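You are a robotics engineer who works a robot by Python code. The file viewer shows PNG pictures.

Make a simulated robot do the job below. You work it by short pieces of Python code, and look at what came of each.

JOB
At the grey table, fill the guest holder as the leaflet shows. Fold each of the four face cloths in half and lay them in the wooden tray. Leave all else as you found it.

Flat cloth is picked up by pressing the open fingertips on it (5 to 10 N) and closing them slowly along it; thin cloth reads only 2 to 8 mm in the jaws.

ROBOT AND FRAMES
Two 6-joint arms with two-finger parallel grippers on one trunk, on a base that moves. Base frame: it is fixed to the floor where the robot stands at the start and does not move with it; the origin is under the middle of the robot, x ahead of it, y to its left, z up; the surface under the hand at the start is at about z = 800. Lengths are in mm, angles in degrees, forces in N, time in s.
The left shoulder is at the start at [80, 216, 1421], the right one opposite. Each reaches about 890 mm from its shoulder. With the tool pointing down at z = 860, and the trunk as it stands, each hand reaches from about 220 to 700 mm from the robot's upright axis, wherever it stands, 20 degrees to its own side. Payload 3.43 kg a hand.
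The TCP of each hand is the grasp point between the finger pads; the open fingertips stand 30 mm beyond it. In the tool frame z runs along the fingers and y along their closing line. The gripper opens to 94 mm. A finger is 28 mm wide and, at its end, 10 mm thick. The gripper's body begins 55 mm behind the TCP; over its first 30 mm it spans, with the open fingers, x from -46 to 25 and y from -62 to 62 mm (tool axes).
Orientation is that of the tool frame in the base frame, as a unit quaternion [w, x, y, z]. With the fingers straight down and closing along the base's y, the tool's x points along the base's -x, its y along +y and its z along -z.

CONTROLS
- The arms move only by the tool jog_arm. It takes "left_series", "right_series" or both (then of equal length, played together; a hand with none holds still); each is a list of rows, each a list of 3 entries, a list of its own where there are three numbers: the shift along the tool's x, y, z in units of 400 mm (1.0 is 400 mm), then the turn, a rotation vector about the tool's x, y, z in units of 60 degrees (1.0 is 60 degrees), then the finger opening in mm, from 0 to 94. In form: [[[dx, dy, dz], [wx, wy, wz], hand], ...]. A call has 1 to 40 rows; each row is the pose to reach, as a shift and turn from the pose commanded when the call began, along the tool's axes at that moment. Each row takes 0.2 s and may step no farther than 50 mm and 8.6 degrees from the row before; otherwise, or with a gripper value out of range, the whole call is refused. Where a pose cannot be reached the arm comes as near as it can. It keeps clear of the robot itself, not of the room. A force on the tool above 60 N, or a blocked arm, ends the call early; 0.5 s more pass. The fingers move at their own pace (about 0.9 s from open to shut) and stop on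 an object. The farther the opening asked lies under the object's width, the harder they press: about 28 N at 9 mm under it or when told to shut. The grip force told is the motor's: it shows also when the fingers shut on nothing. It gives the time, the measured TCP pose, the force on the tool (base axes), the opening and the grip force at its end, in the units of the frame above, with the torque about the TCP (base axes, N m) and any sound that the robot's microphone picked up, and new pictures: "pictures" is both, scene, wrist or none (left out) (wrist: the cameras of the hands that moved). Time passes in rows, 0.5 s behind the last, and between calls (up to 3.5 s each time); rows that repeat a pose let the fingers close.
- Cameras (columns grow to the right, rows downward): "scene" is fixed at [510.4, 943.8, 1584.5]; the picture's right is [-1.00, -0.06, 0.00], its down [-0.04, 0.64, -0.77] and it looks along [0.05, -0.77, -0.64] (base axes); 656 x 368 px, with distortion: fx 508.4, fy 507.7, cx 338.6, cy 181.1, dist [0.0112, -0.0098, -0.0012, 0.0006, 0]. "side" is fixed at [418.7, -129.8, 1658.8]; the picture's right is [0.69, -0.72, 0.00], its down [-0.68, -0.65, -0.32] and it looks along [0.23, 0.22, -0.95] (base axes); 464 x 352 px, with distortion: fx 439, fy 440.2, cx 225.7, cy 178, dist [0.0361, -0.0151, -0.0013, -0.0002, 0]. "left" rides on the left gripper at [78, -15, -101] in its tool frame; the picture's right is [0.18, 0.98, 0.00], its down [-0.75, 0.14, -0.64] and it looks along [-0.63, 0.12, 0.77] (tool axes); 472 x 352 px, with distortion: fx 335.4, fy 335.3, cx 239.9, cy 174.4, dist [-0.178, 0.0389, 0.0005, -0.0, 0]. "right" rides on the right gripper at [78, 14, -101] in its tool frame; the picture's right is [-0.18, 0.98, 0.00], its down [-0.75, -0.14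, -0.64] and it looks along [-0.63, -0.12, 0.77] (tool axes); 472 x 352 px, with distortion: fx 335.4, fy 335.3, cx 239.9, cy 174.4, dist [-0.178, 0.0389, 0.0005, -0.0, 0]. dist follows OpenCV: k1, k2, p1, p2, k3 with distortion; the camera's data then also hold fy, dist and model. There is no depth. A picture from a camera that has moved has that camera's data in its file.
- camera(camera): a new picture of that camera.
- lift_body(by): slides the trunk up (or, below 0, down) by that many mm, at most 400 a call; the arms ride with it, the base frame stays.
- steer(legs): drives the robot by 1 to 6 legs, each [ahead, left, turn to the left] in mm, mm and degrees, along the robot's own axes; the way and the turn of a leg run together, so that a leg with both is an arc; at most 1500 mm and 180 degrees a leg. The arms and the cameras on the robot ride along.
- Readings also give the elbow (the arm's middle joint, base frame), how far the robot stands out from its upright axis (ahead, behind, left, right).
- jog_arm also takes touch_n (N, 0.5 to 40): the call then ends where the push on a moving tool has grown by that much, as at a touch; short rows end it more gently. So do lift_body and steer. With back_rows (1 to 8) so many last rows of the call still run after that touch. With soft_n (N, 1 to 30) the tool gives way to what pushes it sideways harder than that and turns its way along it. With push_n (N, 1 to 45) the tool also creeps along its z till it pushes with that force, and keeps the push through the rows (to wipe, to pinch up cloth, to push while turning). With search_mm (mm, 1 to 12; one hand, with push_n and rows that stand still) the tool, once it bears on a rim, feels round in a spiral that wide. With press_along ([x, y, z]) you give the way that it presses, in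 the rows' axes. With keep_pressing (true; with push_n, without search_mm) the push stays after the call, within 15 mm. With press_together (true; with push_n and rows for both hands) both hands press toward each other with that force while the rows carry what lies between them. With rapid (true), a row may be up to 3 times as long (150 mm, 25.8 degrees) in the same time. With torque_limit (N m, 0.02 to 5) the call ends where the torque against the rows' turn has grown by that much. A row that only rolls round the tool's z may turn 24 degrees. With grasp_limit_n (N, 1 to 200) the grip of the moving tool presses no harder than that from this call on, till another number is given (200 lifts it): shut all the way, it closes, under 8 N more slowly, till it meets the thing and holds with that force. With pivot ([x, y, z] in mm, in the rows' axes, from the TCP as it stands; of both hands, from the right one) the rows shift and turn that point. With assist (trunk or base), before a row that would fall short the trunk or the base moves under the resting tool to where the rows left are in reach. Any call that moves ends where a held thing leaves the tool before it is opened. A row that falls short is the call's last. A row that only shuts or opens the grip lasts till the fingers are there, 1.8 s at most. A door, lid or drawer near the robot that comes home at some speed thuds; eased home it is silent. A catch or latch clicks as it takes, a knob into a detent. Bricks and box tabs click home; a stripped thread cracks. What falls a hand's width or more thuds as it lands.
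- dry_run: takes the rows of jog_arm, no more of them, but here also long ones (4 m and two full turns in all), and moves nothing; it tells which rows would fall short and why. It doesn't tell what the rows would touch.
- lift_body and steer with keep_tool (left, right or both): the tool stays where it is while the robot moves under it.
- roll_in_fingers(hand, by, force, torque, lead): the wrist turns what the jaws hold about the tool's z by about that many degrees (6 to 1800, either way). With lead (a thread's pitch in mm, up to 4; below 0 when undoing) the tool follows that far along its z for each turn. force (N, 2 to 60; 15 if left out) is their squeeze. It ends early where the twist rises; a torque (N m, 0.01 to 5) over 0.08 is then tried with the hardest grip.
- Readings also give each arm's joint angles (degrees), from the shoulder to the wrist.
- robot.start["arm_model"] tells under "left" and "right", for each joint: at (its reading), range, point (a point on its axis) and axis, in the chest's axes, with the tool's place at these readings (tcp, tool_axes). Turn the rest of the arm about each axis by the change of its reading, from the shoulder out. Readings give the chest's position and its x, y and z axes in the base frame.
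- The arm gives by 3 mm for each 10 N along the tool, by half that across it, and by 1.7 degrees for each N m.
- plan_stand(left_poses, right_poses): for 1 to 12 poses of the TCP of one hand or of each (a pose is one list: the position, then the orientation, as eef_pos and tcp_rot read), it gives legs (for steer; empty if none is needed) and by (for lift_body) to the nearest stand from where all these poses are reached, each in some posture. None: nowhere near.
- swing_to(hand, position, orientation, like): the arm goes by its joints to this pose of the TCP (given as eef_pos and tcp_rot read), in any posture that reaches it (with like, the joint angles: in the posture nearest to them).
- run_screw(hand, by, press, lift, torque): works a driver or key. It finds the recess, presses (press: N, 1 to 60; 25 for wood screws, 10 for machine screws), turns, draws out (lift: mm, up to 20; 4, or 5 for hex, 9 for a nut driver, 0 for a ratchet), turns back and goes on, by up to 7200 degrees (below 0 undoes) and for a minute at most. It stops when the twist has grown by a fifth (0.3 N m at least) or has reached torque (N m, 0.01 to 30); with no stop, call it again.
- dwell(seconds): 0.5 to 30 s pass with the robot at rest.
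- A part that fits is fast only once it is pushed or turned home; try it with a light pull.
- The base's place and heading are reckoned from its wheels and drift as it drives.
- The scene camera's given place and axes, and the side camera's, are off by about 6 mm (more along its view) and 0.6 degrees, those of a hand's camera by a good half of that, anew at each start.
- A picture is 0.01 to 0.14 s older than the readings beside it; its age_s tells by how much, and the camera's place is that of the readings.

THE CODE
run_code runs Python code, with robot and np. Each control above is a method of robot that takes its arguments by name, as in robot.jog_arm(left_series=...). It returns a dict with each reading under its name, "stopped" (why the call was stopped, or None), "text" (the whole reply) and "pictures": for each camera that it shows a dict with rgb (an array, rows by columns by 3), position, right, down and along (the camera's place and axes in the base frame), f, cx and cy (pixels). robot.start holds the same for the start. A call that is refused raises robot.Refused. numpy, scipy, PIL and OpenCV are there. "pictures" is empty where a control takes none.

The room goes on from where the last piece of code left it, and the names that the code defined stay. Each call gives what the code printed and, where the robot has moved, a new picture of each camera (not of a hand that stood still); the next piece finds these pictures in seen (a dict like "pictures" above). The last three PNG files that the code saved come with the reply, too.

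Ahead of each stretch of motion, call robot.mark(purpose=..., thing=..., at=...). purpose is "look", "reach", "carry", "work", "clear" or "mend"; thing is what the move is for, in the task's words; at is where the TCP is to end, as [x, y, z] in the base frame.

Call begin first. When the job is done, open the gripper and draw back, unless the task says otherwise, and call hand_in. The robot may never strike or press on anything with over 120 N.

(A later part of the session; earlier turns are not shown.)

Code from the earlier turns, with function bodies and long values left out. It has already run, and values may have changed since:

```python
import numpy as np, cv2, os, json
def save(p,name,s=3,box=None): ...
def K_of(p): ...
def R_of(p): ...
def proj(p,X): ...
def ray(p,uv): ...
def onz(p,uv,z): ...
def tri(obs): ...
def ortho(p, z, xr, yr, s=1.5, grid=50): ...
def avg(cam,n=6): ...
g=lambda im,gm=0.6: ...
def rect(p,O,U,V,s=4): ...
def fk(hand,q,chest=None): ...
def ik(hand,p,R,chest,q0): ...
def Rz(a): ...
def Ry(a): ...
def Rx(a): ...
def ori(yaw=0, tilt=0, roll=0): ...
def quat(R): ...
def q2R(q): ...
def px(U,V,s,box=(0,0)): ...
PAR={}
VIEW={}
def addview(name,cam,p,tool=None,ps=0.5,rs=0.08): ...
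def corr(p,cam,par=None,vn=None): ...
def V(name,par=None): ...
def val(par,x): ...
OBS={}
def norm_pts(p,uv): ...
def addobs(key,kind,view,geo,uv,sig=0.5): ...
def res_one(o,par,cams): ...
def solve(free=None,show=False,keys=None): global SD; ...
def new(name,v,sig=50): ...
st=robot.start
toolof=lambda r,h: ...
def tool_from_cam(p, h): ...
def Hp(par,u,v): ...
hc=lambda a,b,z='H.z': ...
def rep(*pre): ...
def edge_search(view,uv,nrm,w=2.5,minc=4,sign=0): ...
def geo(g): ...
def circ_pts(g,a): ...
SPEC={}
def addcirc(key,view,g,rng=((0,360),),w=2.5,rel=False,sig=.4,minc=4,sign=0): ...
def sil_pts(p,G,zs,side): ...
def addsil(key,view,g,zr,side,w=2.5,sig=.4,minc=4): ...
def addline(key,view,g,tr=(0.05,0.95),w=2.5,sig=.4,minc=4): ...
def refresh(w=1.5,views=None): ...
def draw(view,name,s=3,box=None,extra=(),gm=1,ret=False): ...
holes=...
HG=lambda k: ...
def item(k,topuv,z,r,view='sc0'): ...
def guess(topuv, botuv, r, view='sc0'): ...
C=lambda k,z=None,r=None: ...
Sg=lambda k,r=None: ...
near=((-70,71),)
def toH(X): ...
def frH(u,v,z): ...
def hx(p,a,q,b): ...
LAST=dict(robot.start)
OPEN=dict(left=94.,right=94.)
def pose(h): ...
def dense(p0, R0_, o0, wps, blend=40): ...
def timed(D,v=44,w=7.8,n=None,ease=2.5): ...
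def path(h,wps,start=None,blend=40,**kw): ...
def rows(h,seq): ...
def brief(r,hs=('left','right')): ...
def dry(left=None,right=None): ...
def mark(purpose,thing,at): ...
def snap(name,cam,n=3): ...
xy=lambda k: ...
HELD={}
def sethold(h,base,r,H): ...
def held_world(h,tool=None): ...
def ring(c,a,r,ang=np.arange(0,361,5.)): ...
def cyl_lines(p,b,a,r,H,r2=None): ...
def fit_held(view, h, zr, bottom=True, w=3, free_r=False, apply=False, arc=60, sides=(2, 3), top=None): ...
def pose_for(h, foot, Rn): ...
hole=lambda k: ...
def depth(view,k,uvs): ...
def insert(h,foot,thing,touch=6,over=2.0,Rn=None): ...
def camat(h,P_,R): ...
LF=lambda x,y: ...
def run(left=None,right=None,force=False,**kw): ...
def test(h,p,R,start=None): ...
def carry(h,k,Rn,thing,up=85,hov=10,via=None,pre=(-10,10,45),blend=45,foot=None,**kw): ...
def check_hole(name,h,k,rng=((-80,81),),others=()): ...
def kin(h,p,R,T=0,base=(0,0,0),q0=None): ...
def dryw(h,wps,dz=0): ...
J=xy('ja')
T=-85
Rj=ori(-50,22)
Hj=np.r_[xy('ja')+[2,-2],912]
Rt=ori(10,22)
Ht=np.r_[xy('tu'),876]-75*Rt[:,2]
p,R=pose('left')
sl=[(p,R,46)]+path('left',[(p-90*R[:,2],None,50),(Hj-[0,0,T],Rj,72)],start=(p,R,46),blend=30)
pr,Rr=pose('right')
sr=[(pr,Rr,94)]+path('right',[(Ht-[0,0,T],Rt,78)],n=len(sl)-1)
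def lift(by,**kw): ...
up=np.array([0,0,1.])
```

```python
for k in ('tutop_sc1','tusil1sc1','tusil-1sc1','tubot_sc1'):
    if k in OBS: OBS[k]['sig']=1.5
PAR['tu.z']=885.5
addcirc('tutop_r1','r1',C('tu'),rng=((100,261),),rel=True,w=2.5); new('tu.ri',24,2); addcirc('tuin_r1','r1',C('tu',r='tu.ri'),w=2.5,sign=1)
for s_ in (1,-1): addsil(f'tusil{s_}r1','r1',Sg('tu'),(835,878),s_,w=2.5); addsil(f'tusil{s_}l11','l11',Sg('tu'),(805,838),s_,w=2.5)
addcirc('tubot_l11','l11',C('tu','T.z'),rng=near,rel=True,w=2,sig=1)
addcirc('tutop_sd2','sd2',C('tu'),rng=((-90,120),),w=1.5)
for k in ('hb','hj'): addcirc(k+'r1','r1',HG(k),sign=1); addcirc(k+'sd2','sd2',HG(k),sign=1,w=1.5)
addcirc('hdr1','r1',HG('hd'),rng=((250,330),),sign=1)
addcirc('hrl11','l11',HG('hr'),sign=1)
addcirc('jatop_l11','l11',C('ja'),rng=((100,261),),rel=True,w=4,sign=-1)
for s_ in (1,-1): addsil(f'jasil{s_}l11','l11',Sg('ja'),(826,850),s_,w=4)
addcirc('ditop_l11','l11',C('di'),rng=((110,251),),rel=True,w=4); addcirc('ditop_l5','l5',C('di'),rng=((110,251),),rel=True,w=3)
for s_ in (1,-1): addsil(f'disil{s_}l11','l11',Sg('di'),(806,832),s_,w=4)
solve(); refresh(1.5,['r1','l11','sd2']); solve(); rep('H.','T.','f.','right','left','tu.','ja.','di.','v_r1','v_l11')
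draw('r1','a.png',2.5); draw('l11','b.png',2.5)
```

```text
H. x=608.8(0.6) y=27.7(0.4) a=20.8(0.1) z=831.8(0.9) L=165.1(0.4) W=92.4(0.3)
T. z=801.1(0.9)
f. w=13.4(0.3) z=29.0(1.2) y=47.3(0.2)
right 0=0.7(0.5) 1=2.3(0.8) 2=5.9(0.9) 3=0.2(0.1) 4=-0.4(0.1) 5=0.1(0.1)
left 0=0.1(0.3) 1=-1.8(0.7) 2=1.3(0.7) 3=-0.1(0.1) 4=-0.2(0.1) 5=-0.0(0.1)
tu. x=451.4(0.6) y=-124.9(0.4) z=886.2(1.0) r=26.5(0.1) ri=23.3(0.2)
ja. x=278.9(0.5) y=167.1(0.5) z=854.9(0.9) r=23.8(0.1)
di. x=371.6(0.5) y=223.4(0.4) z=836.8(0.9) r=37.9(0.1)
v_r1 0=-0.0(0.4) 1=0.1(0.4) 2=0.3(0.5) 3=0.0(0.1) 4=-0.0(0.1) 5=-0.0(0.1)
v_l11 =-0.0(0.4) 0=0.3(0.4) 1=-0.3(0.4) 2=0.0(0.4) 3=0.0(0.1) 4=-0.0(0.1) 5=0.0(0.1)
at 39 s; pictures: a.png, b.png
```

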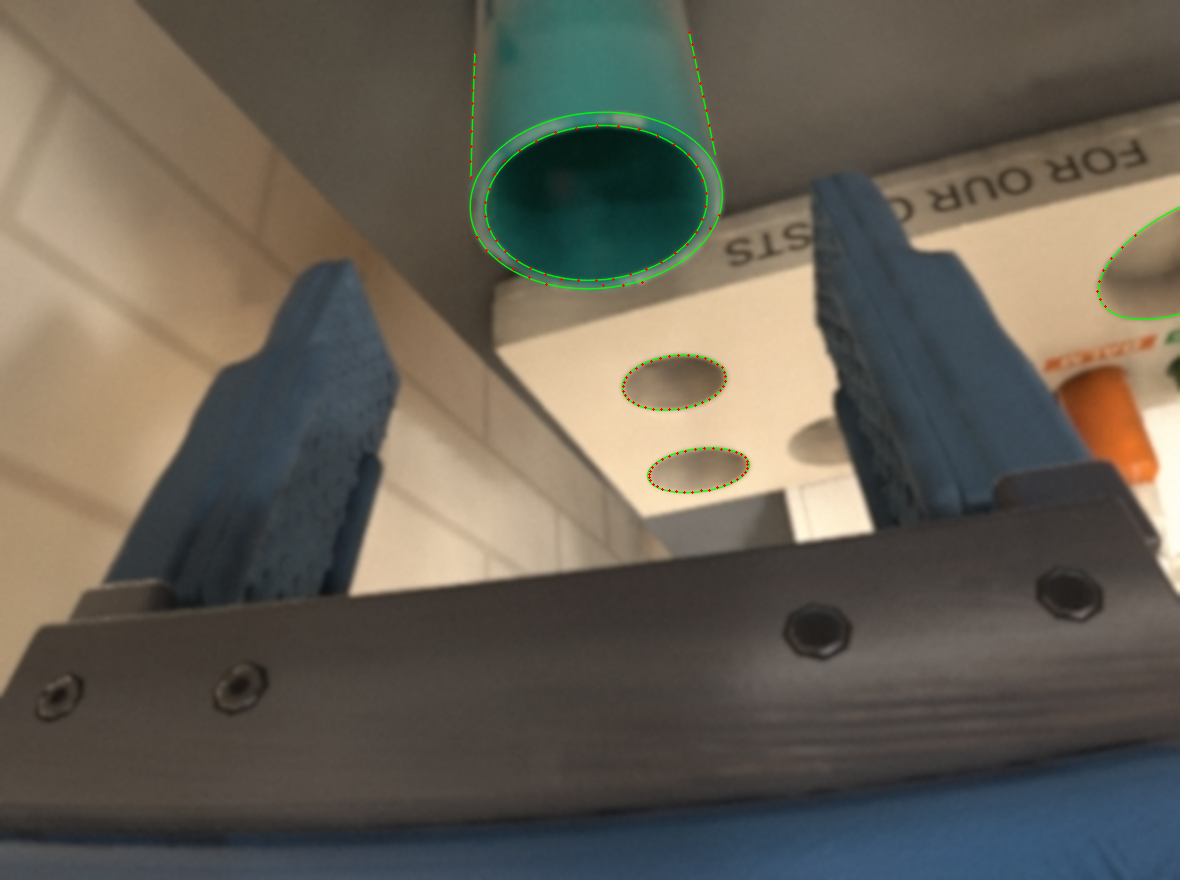

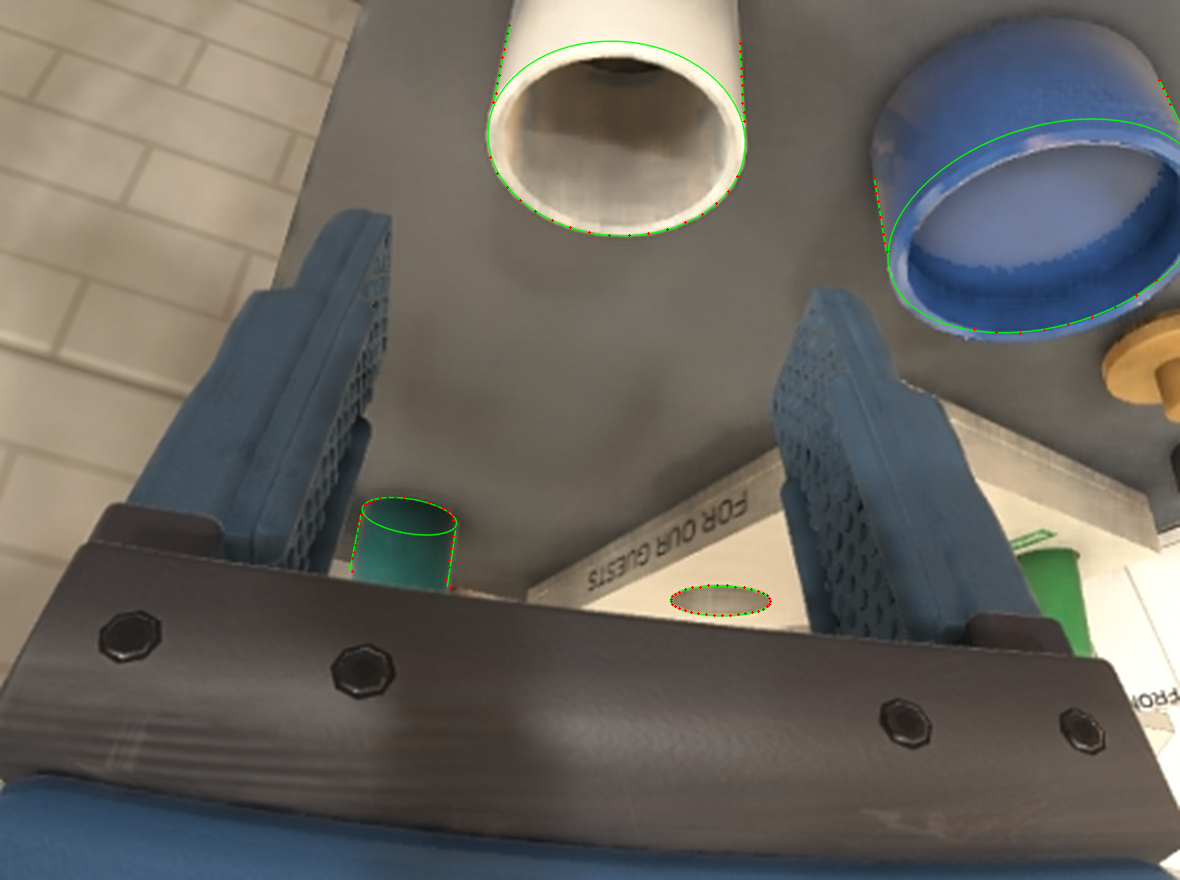

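```python
for k in ('ditop_l11','ditop_l5'): OBS.pop(k); SPEC.pop(k)
Pg=np.r_[xy('tu'),876]
seq=path('right',[(Pg,Rt,68)],v=30); seq+=[(Pg,Rt,42)]
mark('reach','teal tumbler',Pg); r=run(right=seq)
sethold('right',np.r_[xy('tu'),PAR['T.z']],26.6,85)
snap('r2','right'); L=cyl_lines(V('r2'),*held_world('right'),26.6,85); draw('r2','c.png',2,extra=L)
assert 50<r['right_width']<56
carry('right','ht',ori(-35,22),'teal tumbler',up=68,pre=(-12,-8,35),blend=35)
check_hole('r3','right','ht',rng=((-70,71),))
```

```text
t 40.4 stopped: None chest [0.0, 0.2, 1335.7] base [-2.1, 0.5, -0.2]
  right [450.8, -124.9, 875.2] [0.189, -0.085, 0.978, 0.021] F [0.9, 0.5, 1.3] T [-0.03, -0.03, -0.02] w 56.3 g 27.5 q [-14.3, -5.9, 0.0, 119.6, -1.1, -91.9, 4.1]
   ["right joints allow a turn about the tool's z of: [160.0, -170.0]"]
  err right [-0.6 -0.  -0.8] [0.49 0.17 0.03] rows 6
Traceback (most recent call last):
  File "code30", line 8, in <module>
    assert 50<r['right_width']<56
           ^^^^^^^^^^^^^^^^^^^^^^
AssertionError
at 40 s; pictures: scene, right, side, c.png
```

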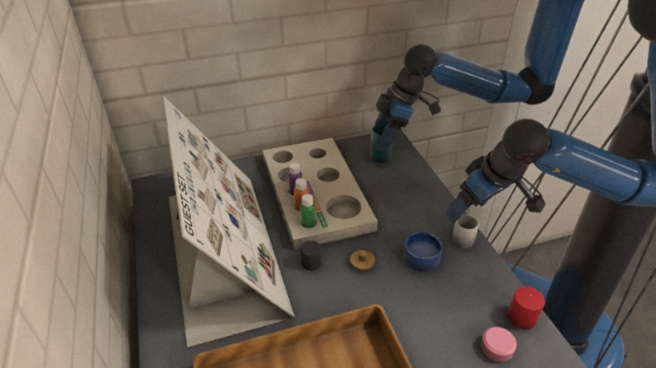

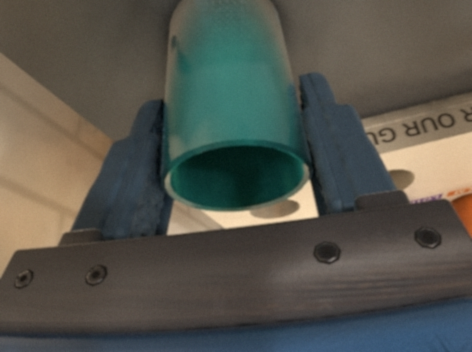

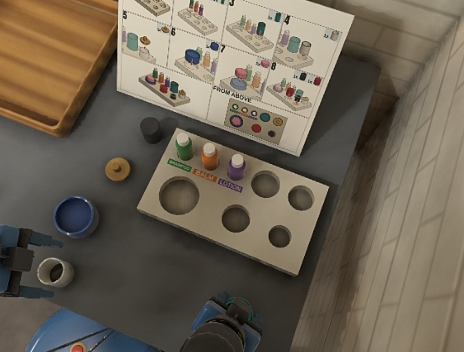

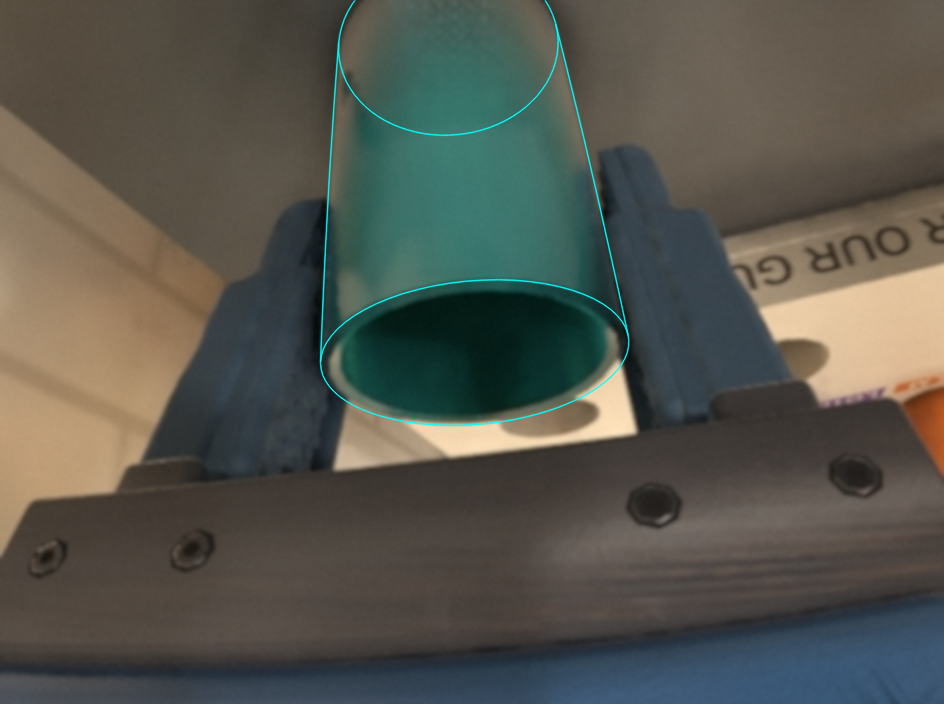

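```python
carry('right','ht',ori(-35,22),'teal tumbler',up=68,pre=(-12,-8,35),blend=35)
check_hole('r3','right','ht',rng=((-70,71),),others=())
```

```text
t 42.8 stopped: None chest [0.4, -0.1, 1335.7] base [-2.1, 0.5, -0.2]
  right [671.8, 1.0, 915.7] [0.184, 0.297, 0.935, -0.056] F [1.0, 0.8, -2.0] T [-0.13, 0.06, -0.16] w 56.3 g 27.5 q [-26.3, 41.8, 0.0, 57.6, -19.2, -88.2, 60.2]
   ["right joints allow a turn about the tool's z of: [110.0, -230.0]"]
  err right [ 0.3  0.3 -0.1] [-0.36 -0.07 -0.19] rows 10
hole [6.721e+02 3.000e-01 8.317e+02] foot [6.723e+02 2.000e-01 8.416e+02] axis [-0.001  0.006  1.   ]
v_r3 0=0.0(0.5) 1=0.0(0.5) 2=0.0(0.5) 3=0.0(0.1) 4=0.0(0.1) 5=0.0(0.1)
at 43 s; pictures: scene, right, side, a.png
```

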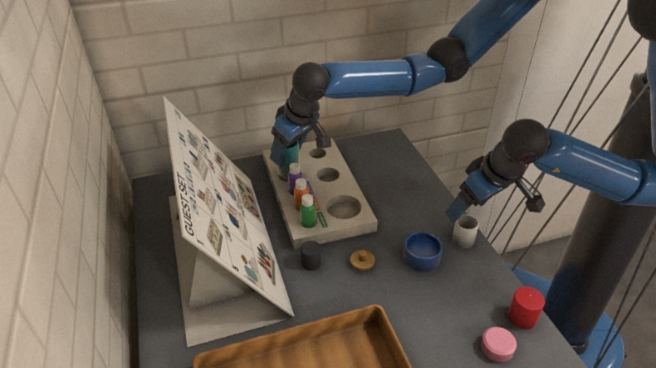

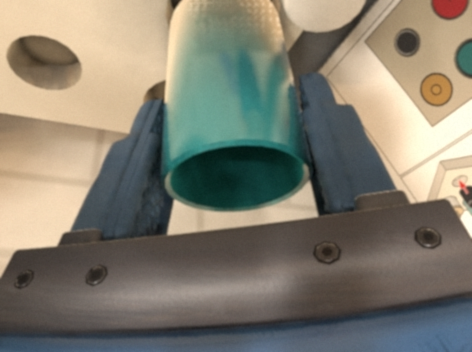

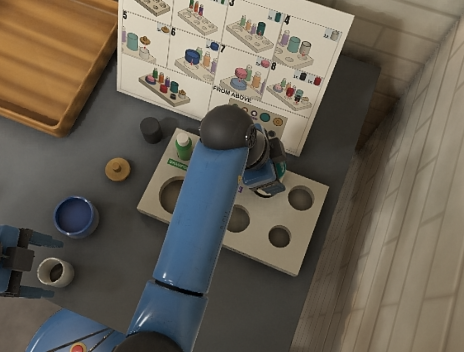

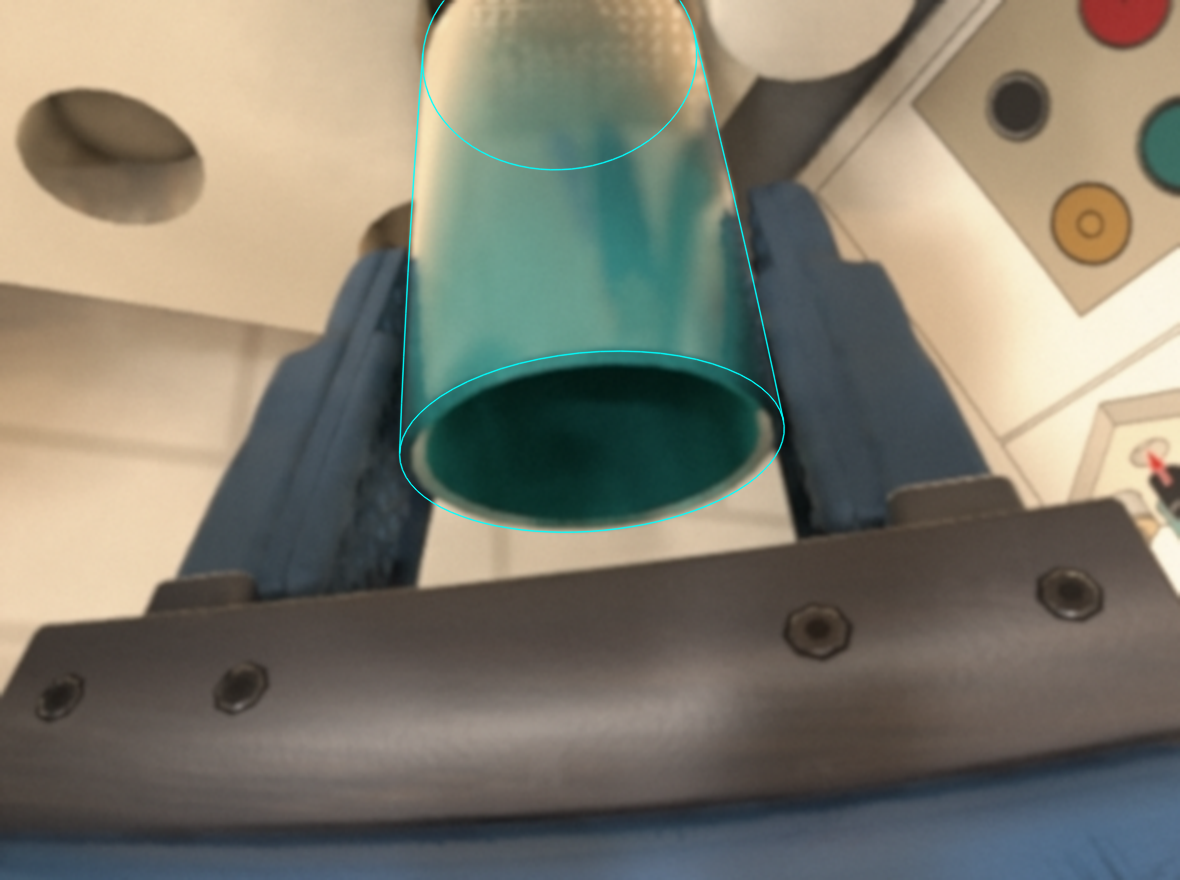

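```python
addcirc('hbr3','r3',HG('hb'),sign=1,w=4); solve(); rep('v_r3','right'); print(hole('ht'),held_world('right'))
b=insert('right',np.r_[hole('ht')[:2],810],'teal tumbler')
```

```text
v_r3 0=-0.2(0.4) 1=-0.2(0.4) 2=-0.2(0.5) 3=-0.0(0.1) 4=0.0(0.1) 5=0.0(0.1)
right 0=0.9(0.5) 1=2.7(0.8) 2=5.7(0.8) 3=0.2(0.1) 4=-0.3(0.1) 5=0.1(0.1)
[6.72419158e+02 2.19598627e-01 8.31818706e+02] (array([6.72325263e+02, 1.57875116e-01, 8.41641809e+02]), array([-0.00122718,  0.00621126,  0.99997996]))
t 45.2 stopped: stopped in row 6 (right hand): the force on the tool changed by as much as was asked; the commanded pose now lies on the row's line, as far along as the tool got chest [0.0, 0.1, 1335.6] base [-2.1, 0.5, -0.2]
  right [672.2, 0.2, 885.3] [0.183, 0.298, 0.936, -0.053] F [0.0, 0.9, 0.0] T [-0.33, 0.09, -0.11] w 56.3 g 28.1 q [-26.0, 41.7, 0.0, 52.3, -18.9, -83.0, 61.8]
   ["right joints allow a turn about the tool's z of: [110.0, -230.0]", "stopped in row 6 (right hand): the force on the tool changed by as much as was asked; the commanded pose now lies on the row's line, as far along as the tool got"]
  err right [ 0.2 -0.4  3.2] [ 0.03 -0.05 -0.02] rows 6
foot [ 6.727e+02 -1.000e-01  8.112e+02] target [6.724e+02 2.000e-01 8.100e+02]
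at 45 s; pictures: scene, right, side
```

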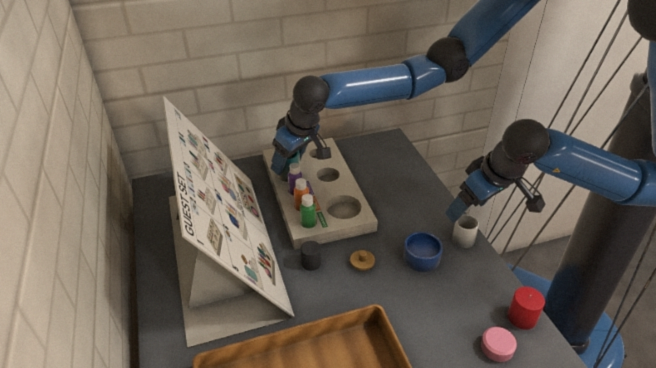

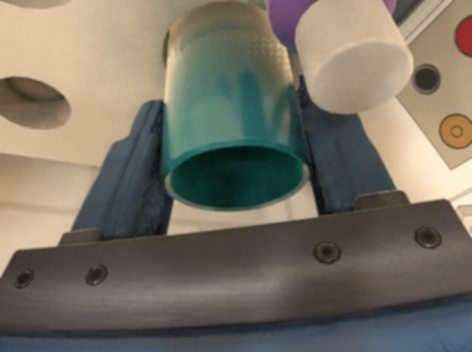

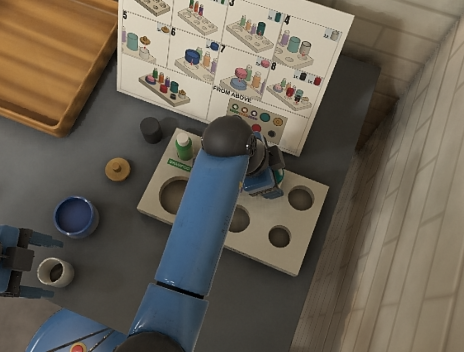

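```python
p,R=pose('right')
sr=[(p,R,68)]+path('right',[(p+[-5,0,78],None,72),([405,-195,965],ori(0,25),72)],start=(p,R,68),blend=30)
pl,Rl=pose('left'); Pg=np.r_[xy('ja'),866]
s2=path('left',[(Pg,Rj,62)],v=20)
sl=[(pl,Rl,OPEN['left'])]*(len(sr)-len(s2))+s2+[(Pg,Rj,36)]
mark('clear','teal tumbler (left hand reaches the white jar)',sr[-1][0]); r=run(sl,sr)
sethold('left',np.r_[xy('ja'),PAR['T.z']],24,54)
snap('l12','left'); L=cyl_lines(V('l12'),*held_world('left'),24,54); draw('l12','c.png',2,extra=L)
```

```text
Traceback (most recent call last):
  File "code33", line 7, in <module>
    mark('clear','teal tumbler (left hand reaches the white jar)',sr[-1][0]); r=run(sl,sr)
                                                                                ~~~^^^^^^^
  File "code20", line 4, in run
    t=dry(left,right)
  File "code9", line 51, in dry
    return robot.dry_run(**a)['text']
           ~~~~~~~~~~~~~^^^^^
Refused: give rows for one hand, or as many for the one as for the other
at 45 s; pictures: none, as the robot has not moved
```

```python
_dry=dry
def dry(left=None,right=None):
    if left and right:
        N=max(len(left),len(right)); left=list(left)+[left[-1]]*(N-len(left)); right=list(right)+[right[-1]]*(N-len(right))
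    return _dry(left,right)
mark('clear','teal tumbler (left hand reaches the white jar)',sr[-1][0]); r=run(sl,sr)
sethold('left',np.r_[xy('ja'),PAR['T.z']],24,54)
snap('l12','left'); L=cyl_lines(V('l12'),*held_world('left'),24,54); draw('l12','c.png',2,extra=L)
```

```text
t 49.1 stopped: None chest [0.0, 0.0, 1335.7] base [-2.1, 0.5, -0.2]
  left [279.7, 167.8, 866.2] [0.174, 0.415, 0.89, -0.08] F [-1.1, -1.9, 1.5] T [0.28, -0.31, 0.19] w 46.6 g 27.8 q [4.2, -33.0, 0.0, 137.7, 17.8, -91.1, -51.8]
  right [405.0, -195.6, 963.7] [0.217, 0.0, 0.976, -0.001] F [0.6, 1.0, 0.4] T [-0.19, 0.04, -0.19] w 71.5 g 0.1 q [-4.8, -10.2, 0.0, 140.4, -2.2, -105.2, 3.8]
   ["left joints allow a turn about the tool's z of: [120.0, -220.0]", "right joints allow a turn about the tool's z of: [160.0, -170.0]"]
  err left [0.5 0.6 0.2] [ 0.02 -0.13  0.02] rows 13
  err right [ 0.  -0.6 -1.3] [-0.11 -0.07 -0.02] rows 13
at 49 s; pictures: scene, right, left, side, c.png
```

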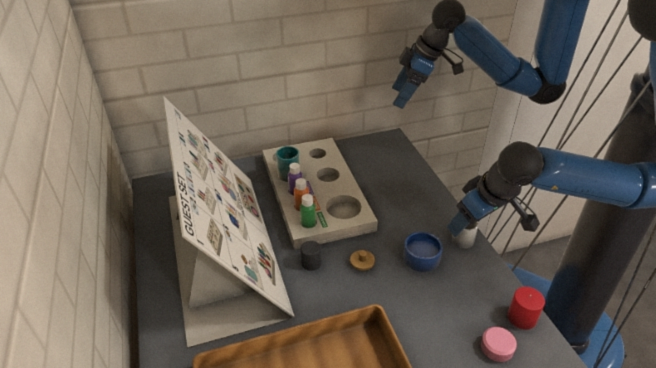

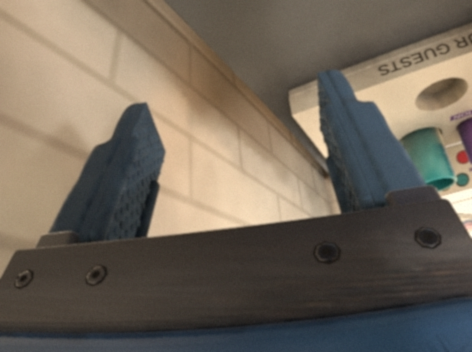

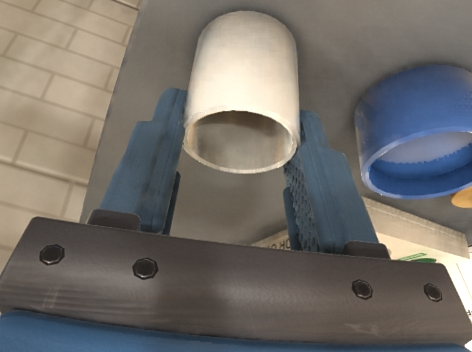

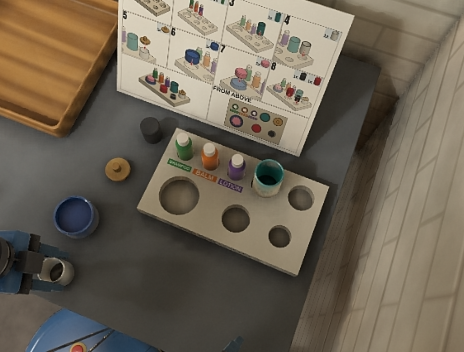

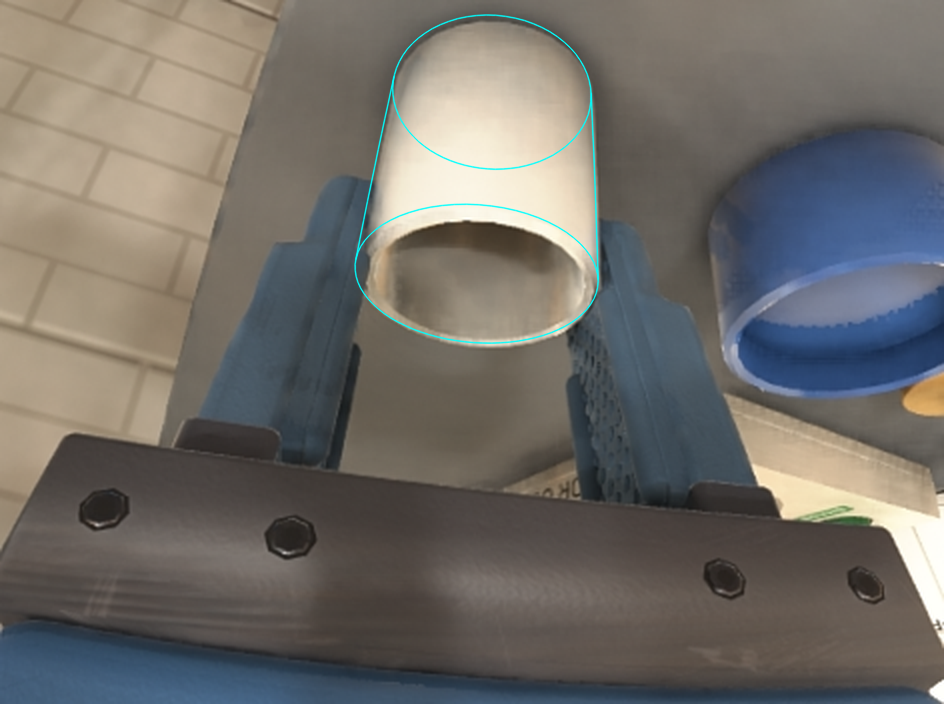

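```python
def refit(view,k,h,zr,top=((110,251),),w=3,H=None,sign=0):
    k2=k+'_'+view; new(k2+'.x',PAR[k+'.x'],2); new(k2+'.y',PAR[k+'.y'],2)
    for ww in (w,1.5):
        if top: addcirc(k2+'top',view,[k2+'.x',k2+'.y',k+'.z',k+'.r'],rng=top,rel=True,w=ww,sign=sign)
        if zr:
            for s_ in (1,-1): addsil(f'{k2}sil{s_}',view,[k2+'.x',k2+'.y',k+'.r'],zr,s_,w=ww)
        solve([k2+'.x',k2+'.y'],keys=[q for q in OBS if q.startswith(k2)])
    print('moved by',(xy(k2)-xy(k)).round(2)); sethold(h,np.r_[xy(k2),PAR['T.z']],PAR[k+'.r'],PAR[k+'.z']-PAR['T.z'])
refit('l12','ja','left',(806,830),top=((130,231),)); draw('l12','c.png',2)
print(HELD['left'])
Rn=ori(-48,22)
carry('left','hj',Rn,'white jar',up=45,via=[(frH(-130,-20,938),None),(frH(-30,-132,940),Rn)],pre=np.r_[frH(49.5,-126,0)[:2]-hole('hj')[:2],30],blend=50)
check_hole('l13','left','hj',rng=((-70,71),))
```

```text
moved by [0.79 0.2 ]
{'b': array([23.96910091, -0.15828929, 60.52796819]), 'a': array([-0.37574388,  0.00201798, -0.92672135]), 'r': np.float64(23.75478308263959), 'H': np.float64(54.450858922978)}
t 52.8 stopped: None chest [0.2, -0.3, 1335.7] base [-2.1, 0.5, -0.2]
  left [697.9, -71.0, 906.4] [0.174, 0.4, 0.897, -0.077] F [-1.3, -1.3, 0.3] T [0.25, -0.14, 0.22] w 46.6 g 28.1 q [-22.1, 47.5, 0.0, 45.3, 9.8, -73.1, -27.3]
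   ["left joints allow a turn about the tool's z of: [140.0, -200.0]"]
  err left [-0.5 -2.2 -0.5] [ 0.07  0.14 -0.06] rows 16
hole [698.6 -69.2 831.7] foot [698.1 -71.3 841.3] axis [ 0.002 -0.001  1.   ]
v_l13 =-0.0(0.1) 0=0.0(0.4) 1=0.2(0.4) 2=-0.0(0.5) 3=0.0(0.1) 4=-0.0(0.1) 5=-0.0(0.1)
at 53 s; pictures: scene, left, side, c.png, a.png
```

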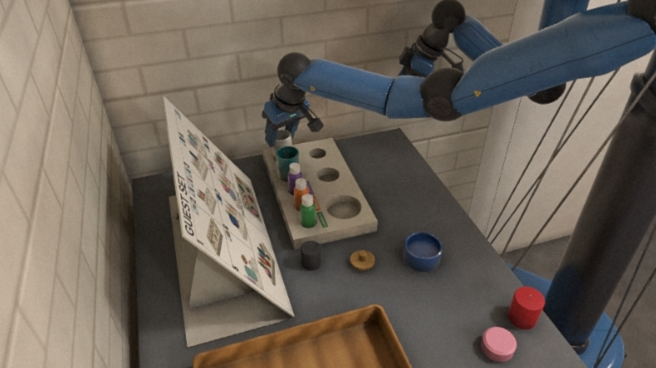

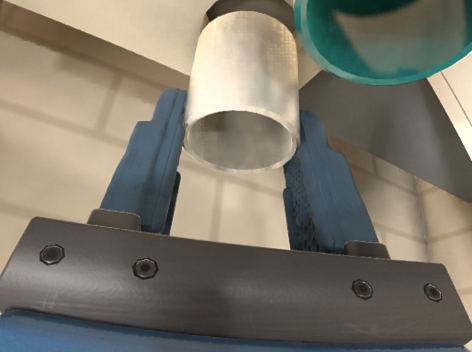

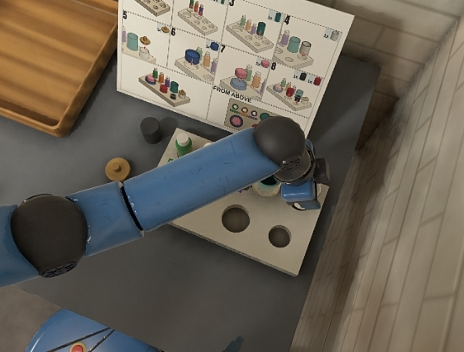

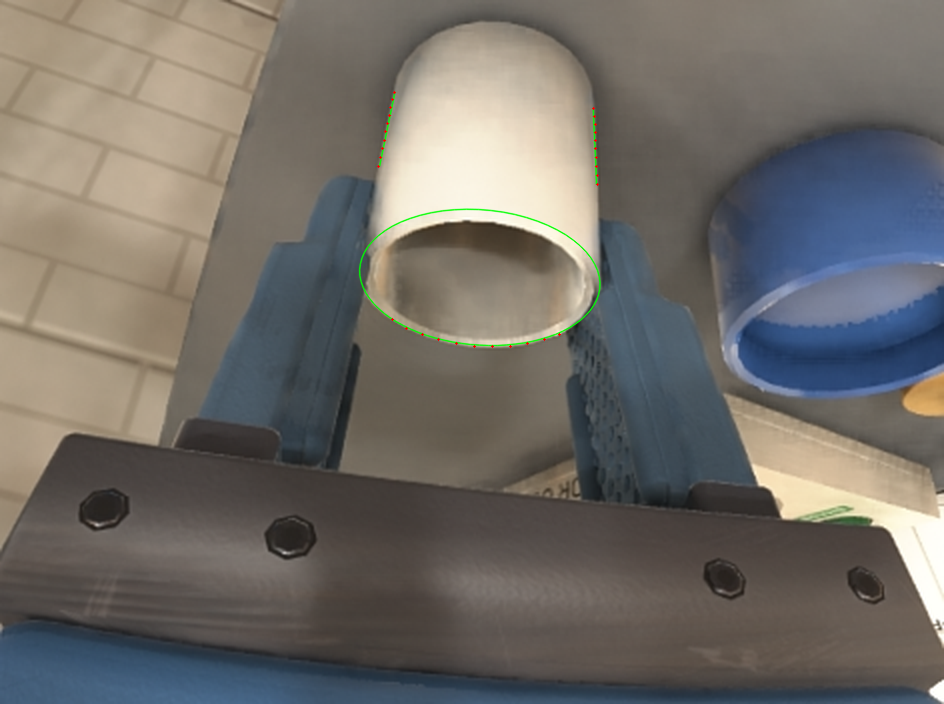

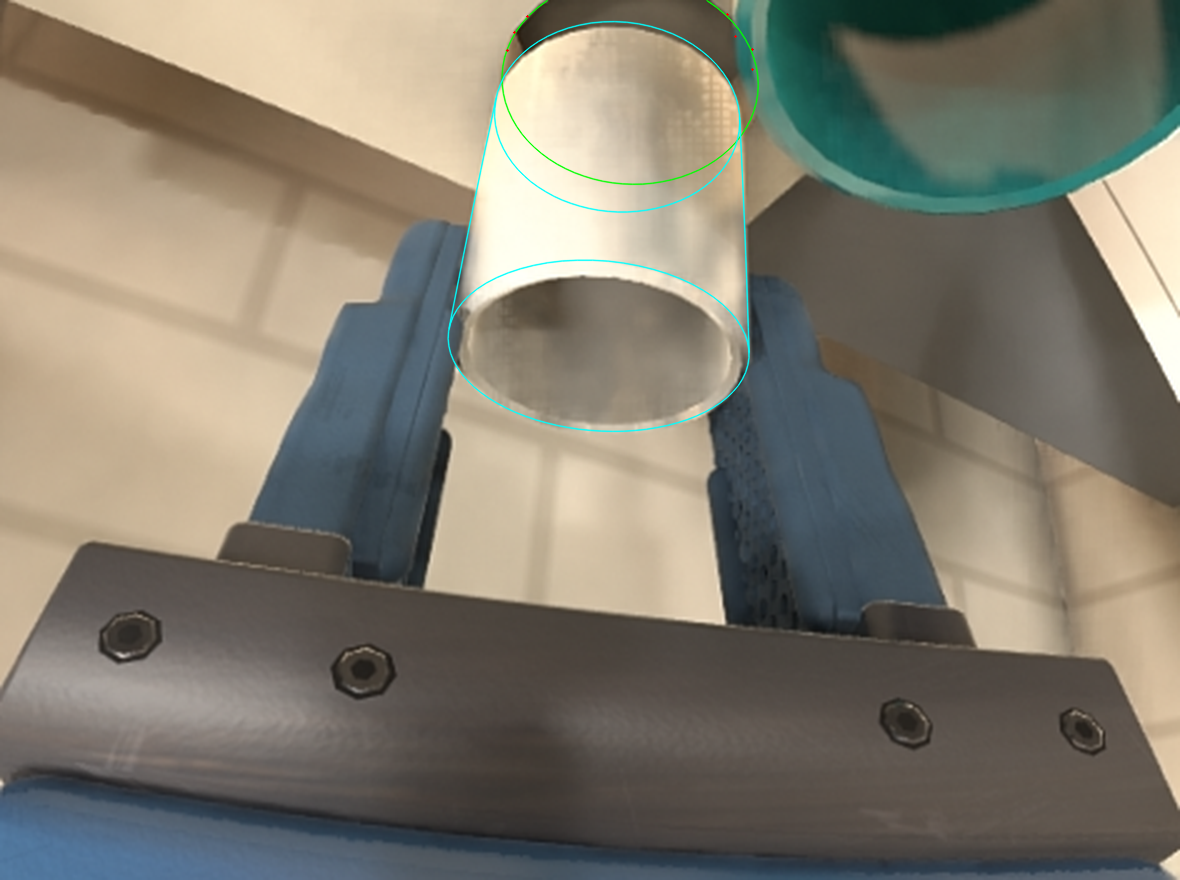

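```python
b=insert('left',np.r_[hole('hj')[:2],810],'white jar')
```

```text
t 54.5 stopped: None chest [-1.3, 0.2, 1335.8] base [-2.2, 0.5, -0.2]
  left [698.3, -68.0, 876.1] [0.176, 0.4, 0.896, -0.077] F [-1.6, -0.3, 4.9] T [0.18, 0.03, 0.16] w 46.6 g 28.3 q [-21.8, 48.7, 0.0, 37.3, 10.3, -66.3, -28.8]
   ["left joints allow a turn about the tool's z of: [140.0, -200.0]"]
  err left [0.  0.8 3. ] [-0.03 -0.09 -0.03] rows 6
foot [698.7 -68.4 811. ] target [698.6 -69.2 810. ]
at 55 s; pictures: scene, left, side
```

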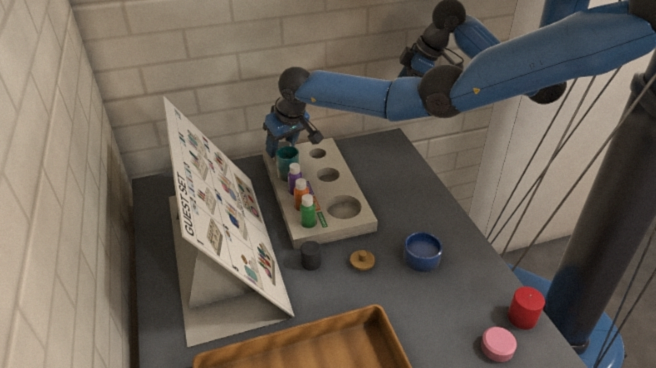

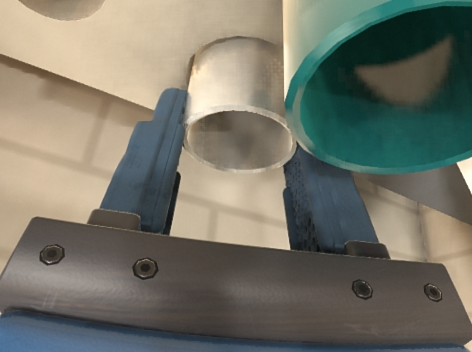

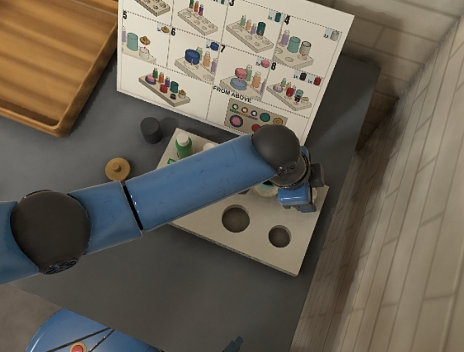

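```python
p,R=pose('left'); Rl_=ori(0,20)
def lidpose(): return np.r_[xy('li')-[7.5,0],PAR['li.z']+2+32.8]
seq=[(p,R,60)]+path('left',[(p+[0,0,85],None,60),(frH(-20,110,955),None,45),(lidpose()-55*Rl_[:,2],Rl_,36)],start=(p,R,60),blend=35)
mark('reach','wooden lid',seq[-1][0]); r=run(left=seq)
snap('l14','left'); snap('sd4','side',4); snap('sc4','scene',4)
addcirc('litop_l14','l14',C('li'),rng=((90,140),(220,271)),rel=True,w=4); addcirc('liknob_l14','l14',C('li','li.kz','li.kr'),w=3,minc=2)
solve(); rep('li.','v_l14'); draw('l14','a.png',2.5); save(VIEW['sd4']['p'],'b.png',6,(165,130,345,275))
```

```text
t 59.0 stopped: None chest [0.2, -0.0, 1335.7] base [-2.1, 0.5, -0.2]
  left [467.4, 243.4, 896.0] [0.173, -0.001, 0.985, -0.001] F [-1.2, -2.3, 0.0] T [0.21, -0.25, 0.11] w 37.6 g 0.0 q [5.0, -2.5, 0.0, 120.6, 1.8, -98.2, -4.4]
   ["left joints allow a turn about the tool's z of: [160.0, -170.0]"]
  err left [-0.3 -0.4 -3.6] [-0.13  0.08  0.09] rows 17
li. x=494.0(0.5) y=243.8(0.3) z=813.2(0.9) r=24.8(0.1) kz=830.3(0.9) kr=7.7(0.1)
v_l14 =-0.0(0.1) 0=0.0(0.3) 1=-0.4(0.3) 2=-0.1(0.5) 3=-0.0(0.1) 4=-0.0(0.1) 5=-0.0(0.1)
at 59 s; pictures: scene, left, side, a.png, b.png
```

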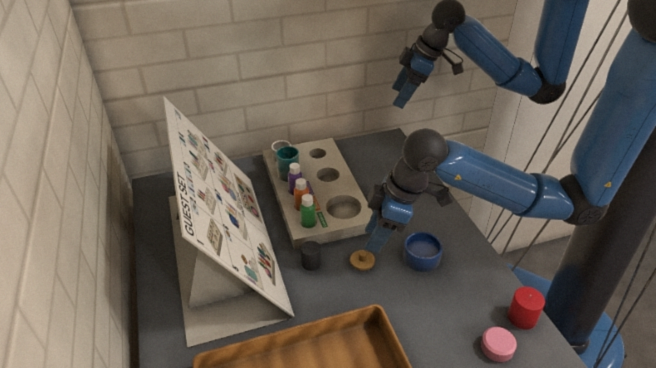

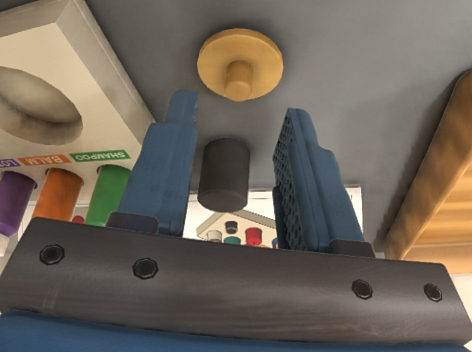

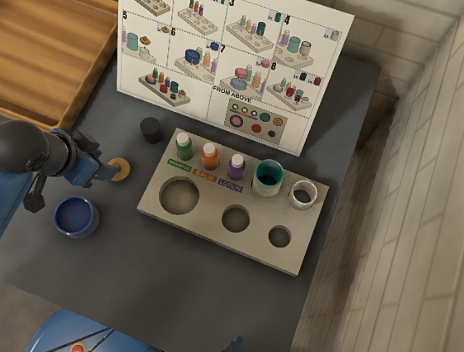

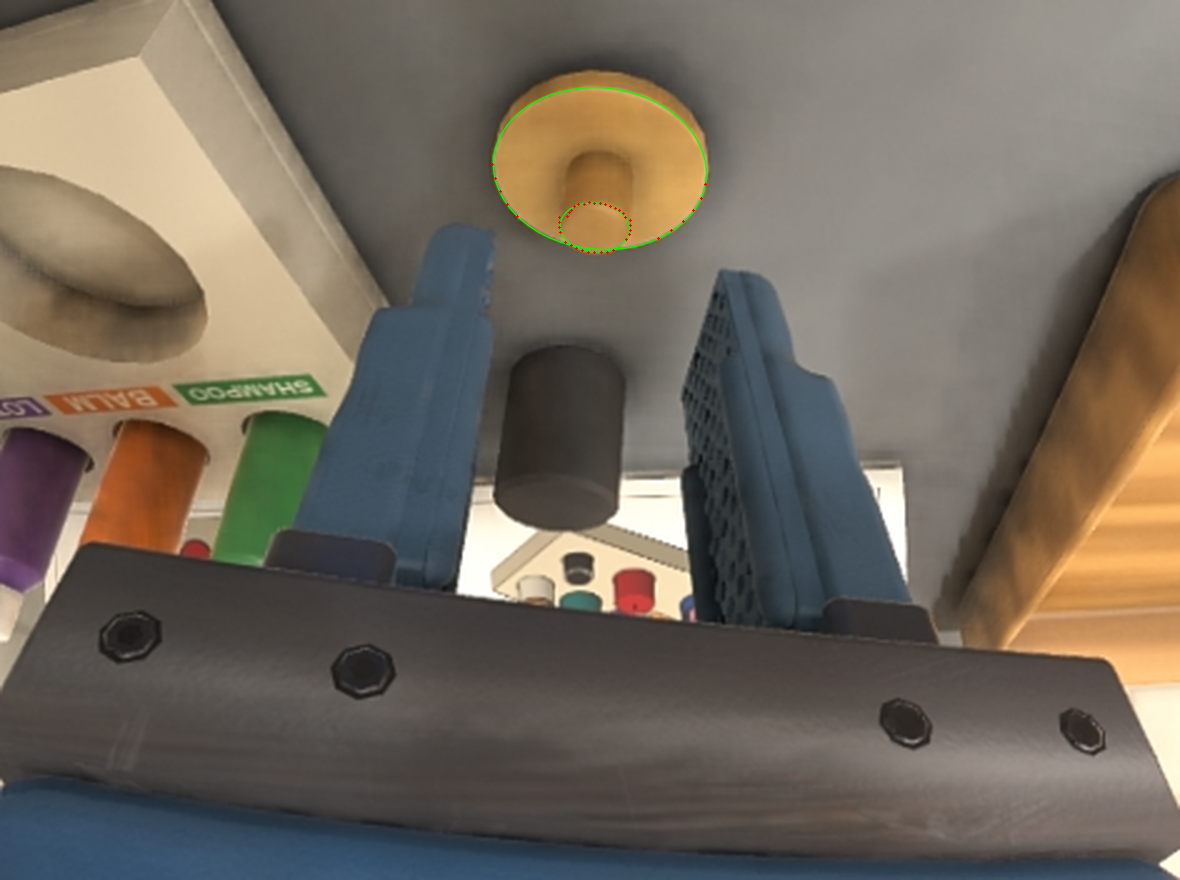

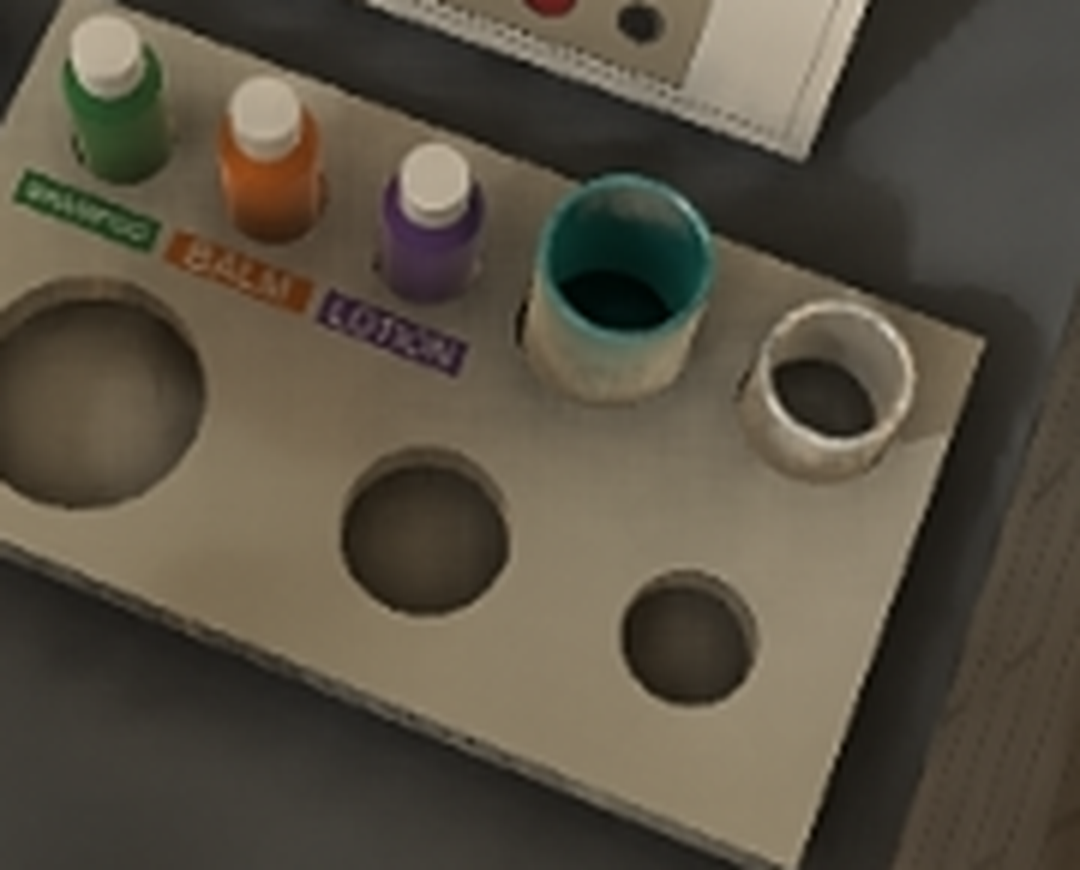

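```python
Pg=lidpose()
seq=path('left',[(Pg,Rl_,28)],v=22); seq+=[(Pg,Rl_,4)]
mark('reach','wooden lid',Pg); r=run(left=seq)
assert 12<r['left_width']<18
snap('l15','left'); refit('l15','li','left',None,top=((40,91),(270,321)),w=3)
draw('l15','c.png',2,extra=[np.r_[xy('li_l15'),807.2,24.8],np.r_[xy('li_l15'),830.3,7.7]])
print(HELD['left'])
```

```text
t 60.9 stopped: None chest [0.2, -0.0, 1335.7] base [-2.1, 0.5, -0.2]
  left [487.4, 244.5, 848.3] [0.172, -0.001, 0.985, -0.001] F [-0.8, -2.6, -1.3] T [0.27, -0.18, 0.08] w 14.5 g 28.2 q [4.9, -1.6, 0.0, 110.7, 1.7, -89.4, -4.6]
   ["left joints allow a turn about the tool's z of: [160.0, -170.0]"]
  err left [0.9 0.7 0.3] [-0.13  0.19  0.09] rows 6
moved by [1.24 0.51]
{'b': array([ 8.57787546e+00, -3.88982756e-02,  4.70695870e+01]), 'a': array([-0.33890205, -0.00231444, -0.94081881]), 'r': np.float64(24.799337979213), 'H': np.float64(12.089426008385317)}
at 61 s; pictures: scene, left, side, c.png
```

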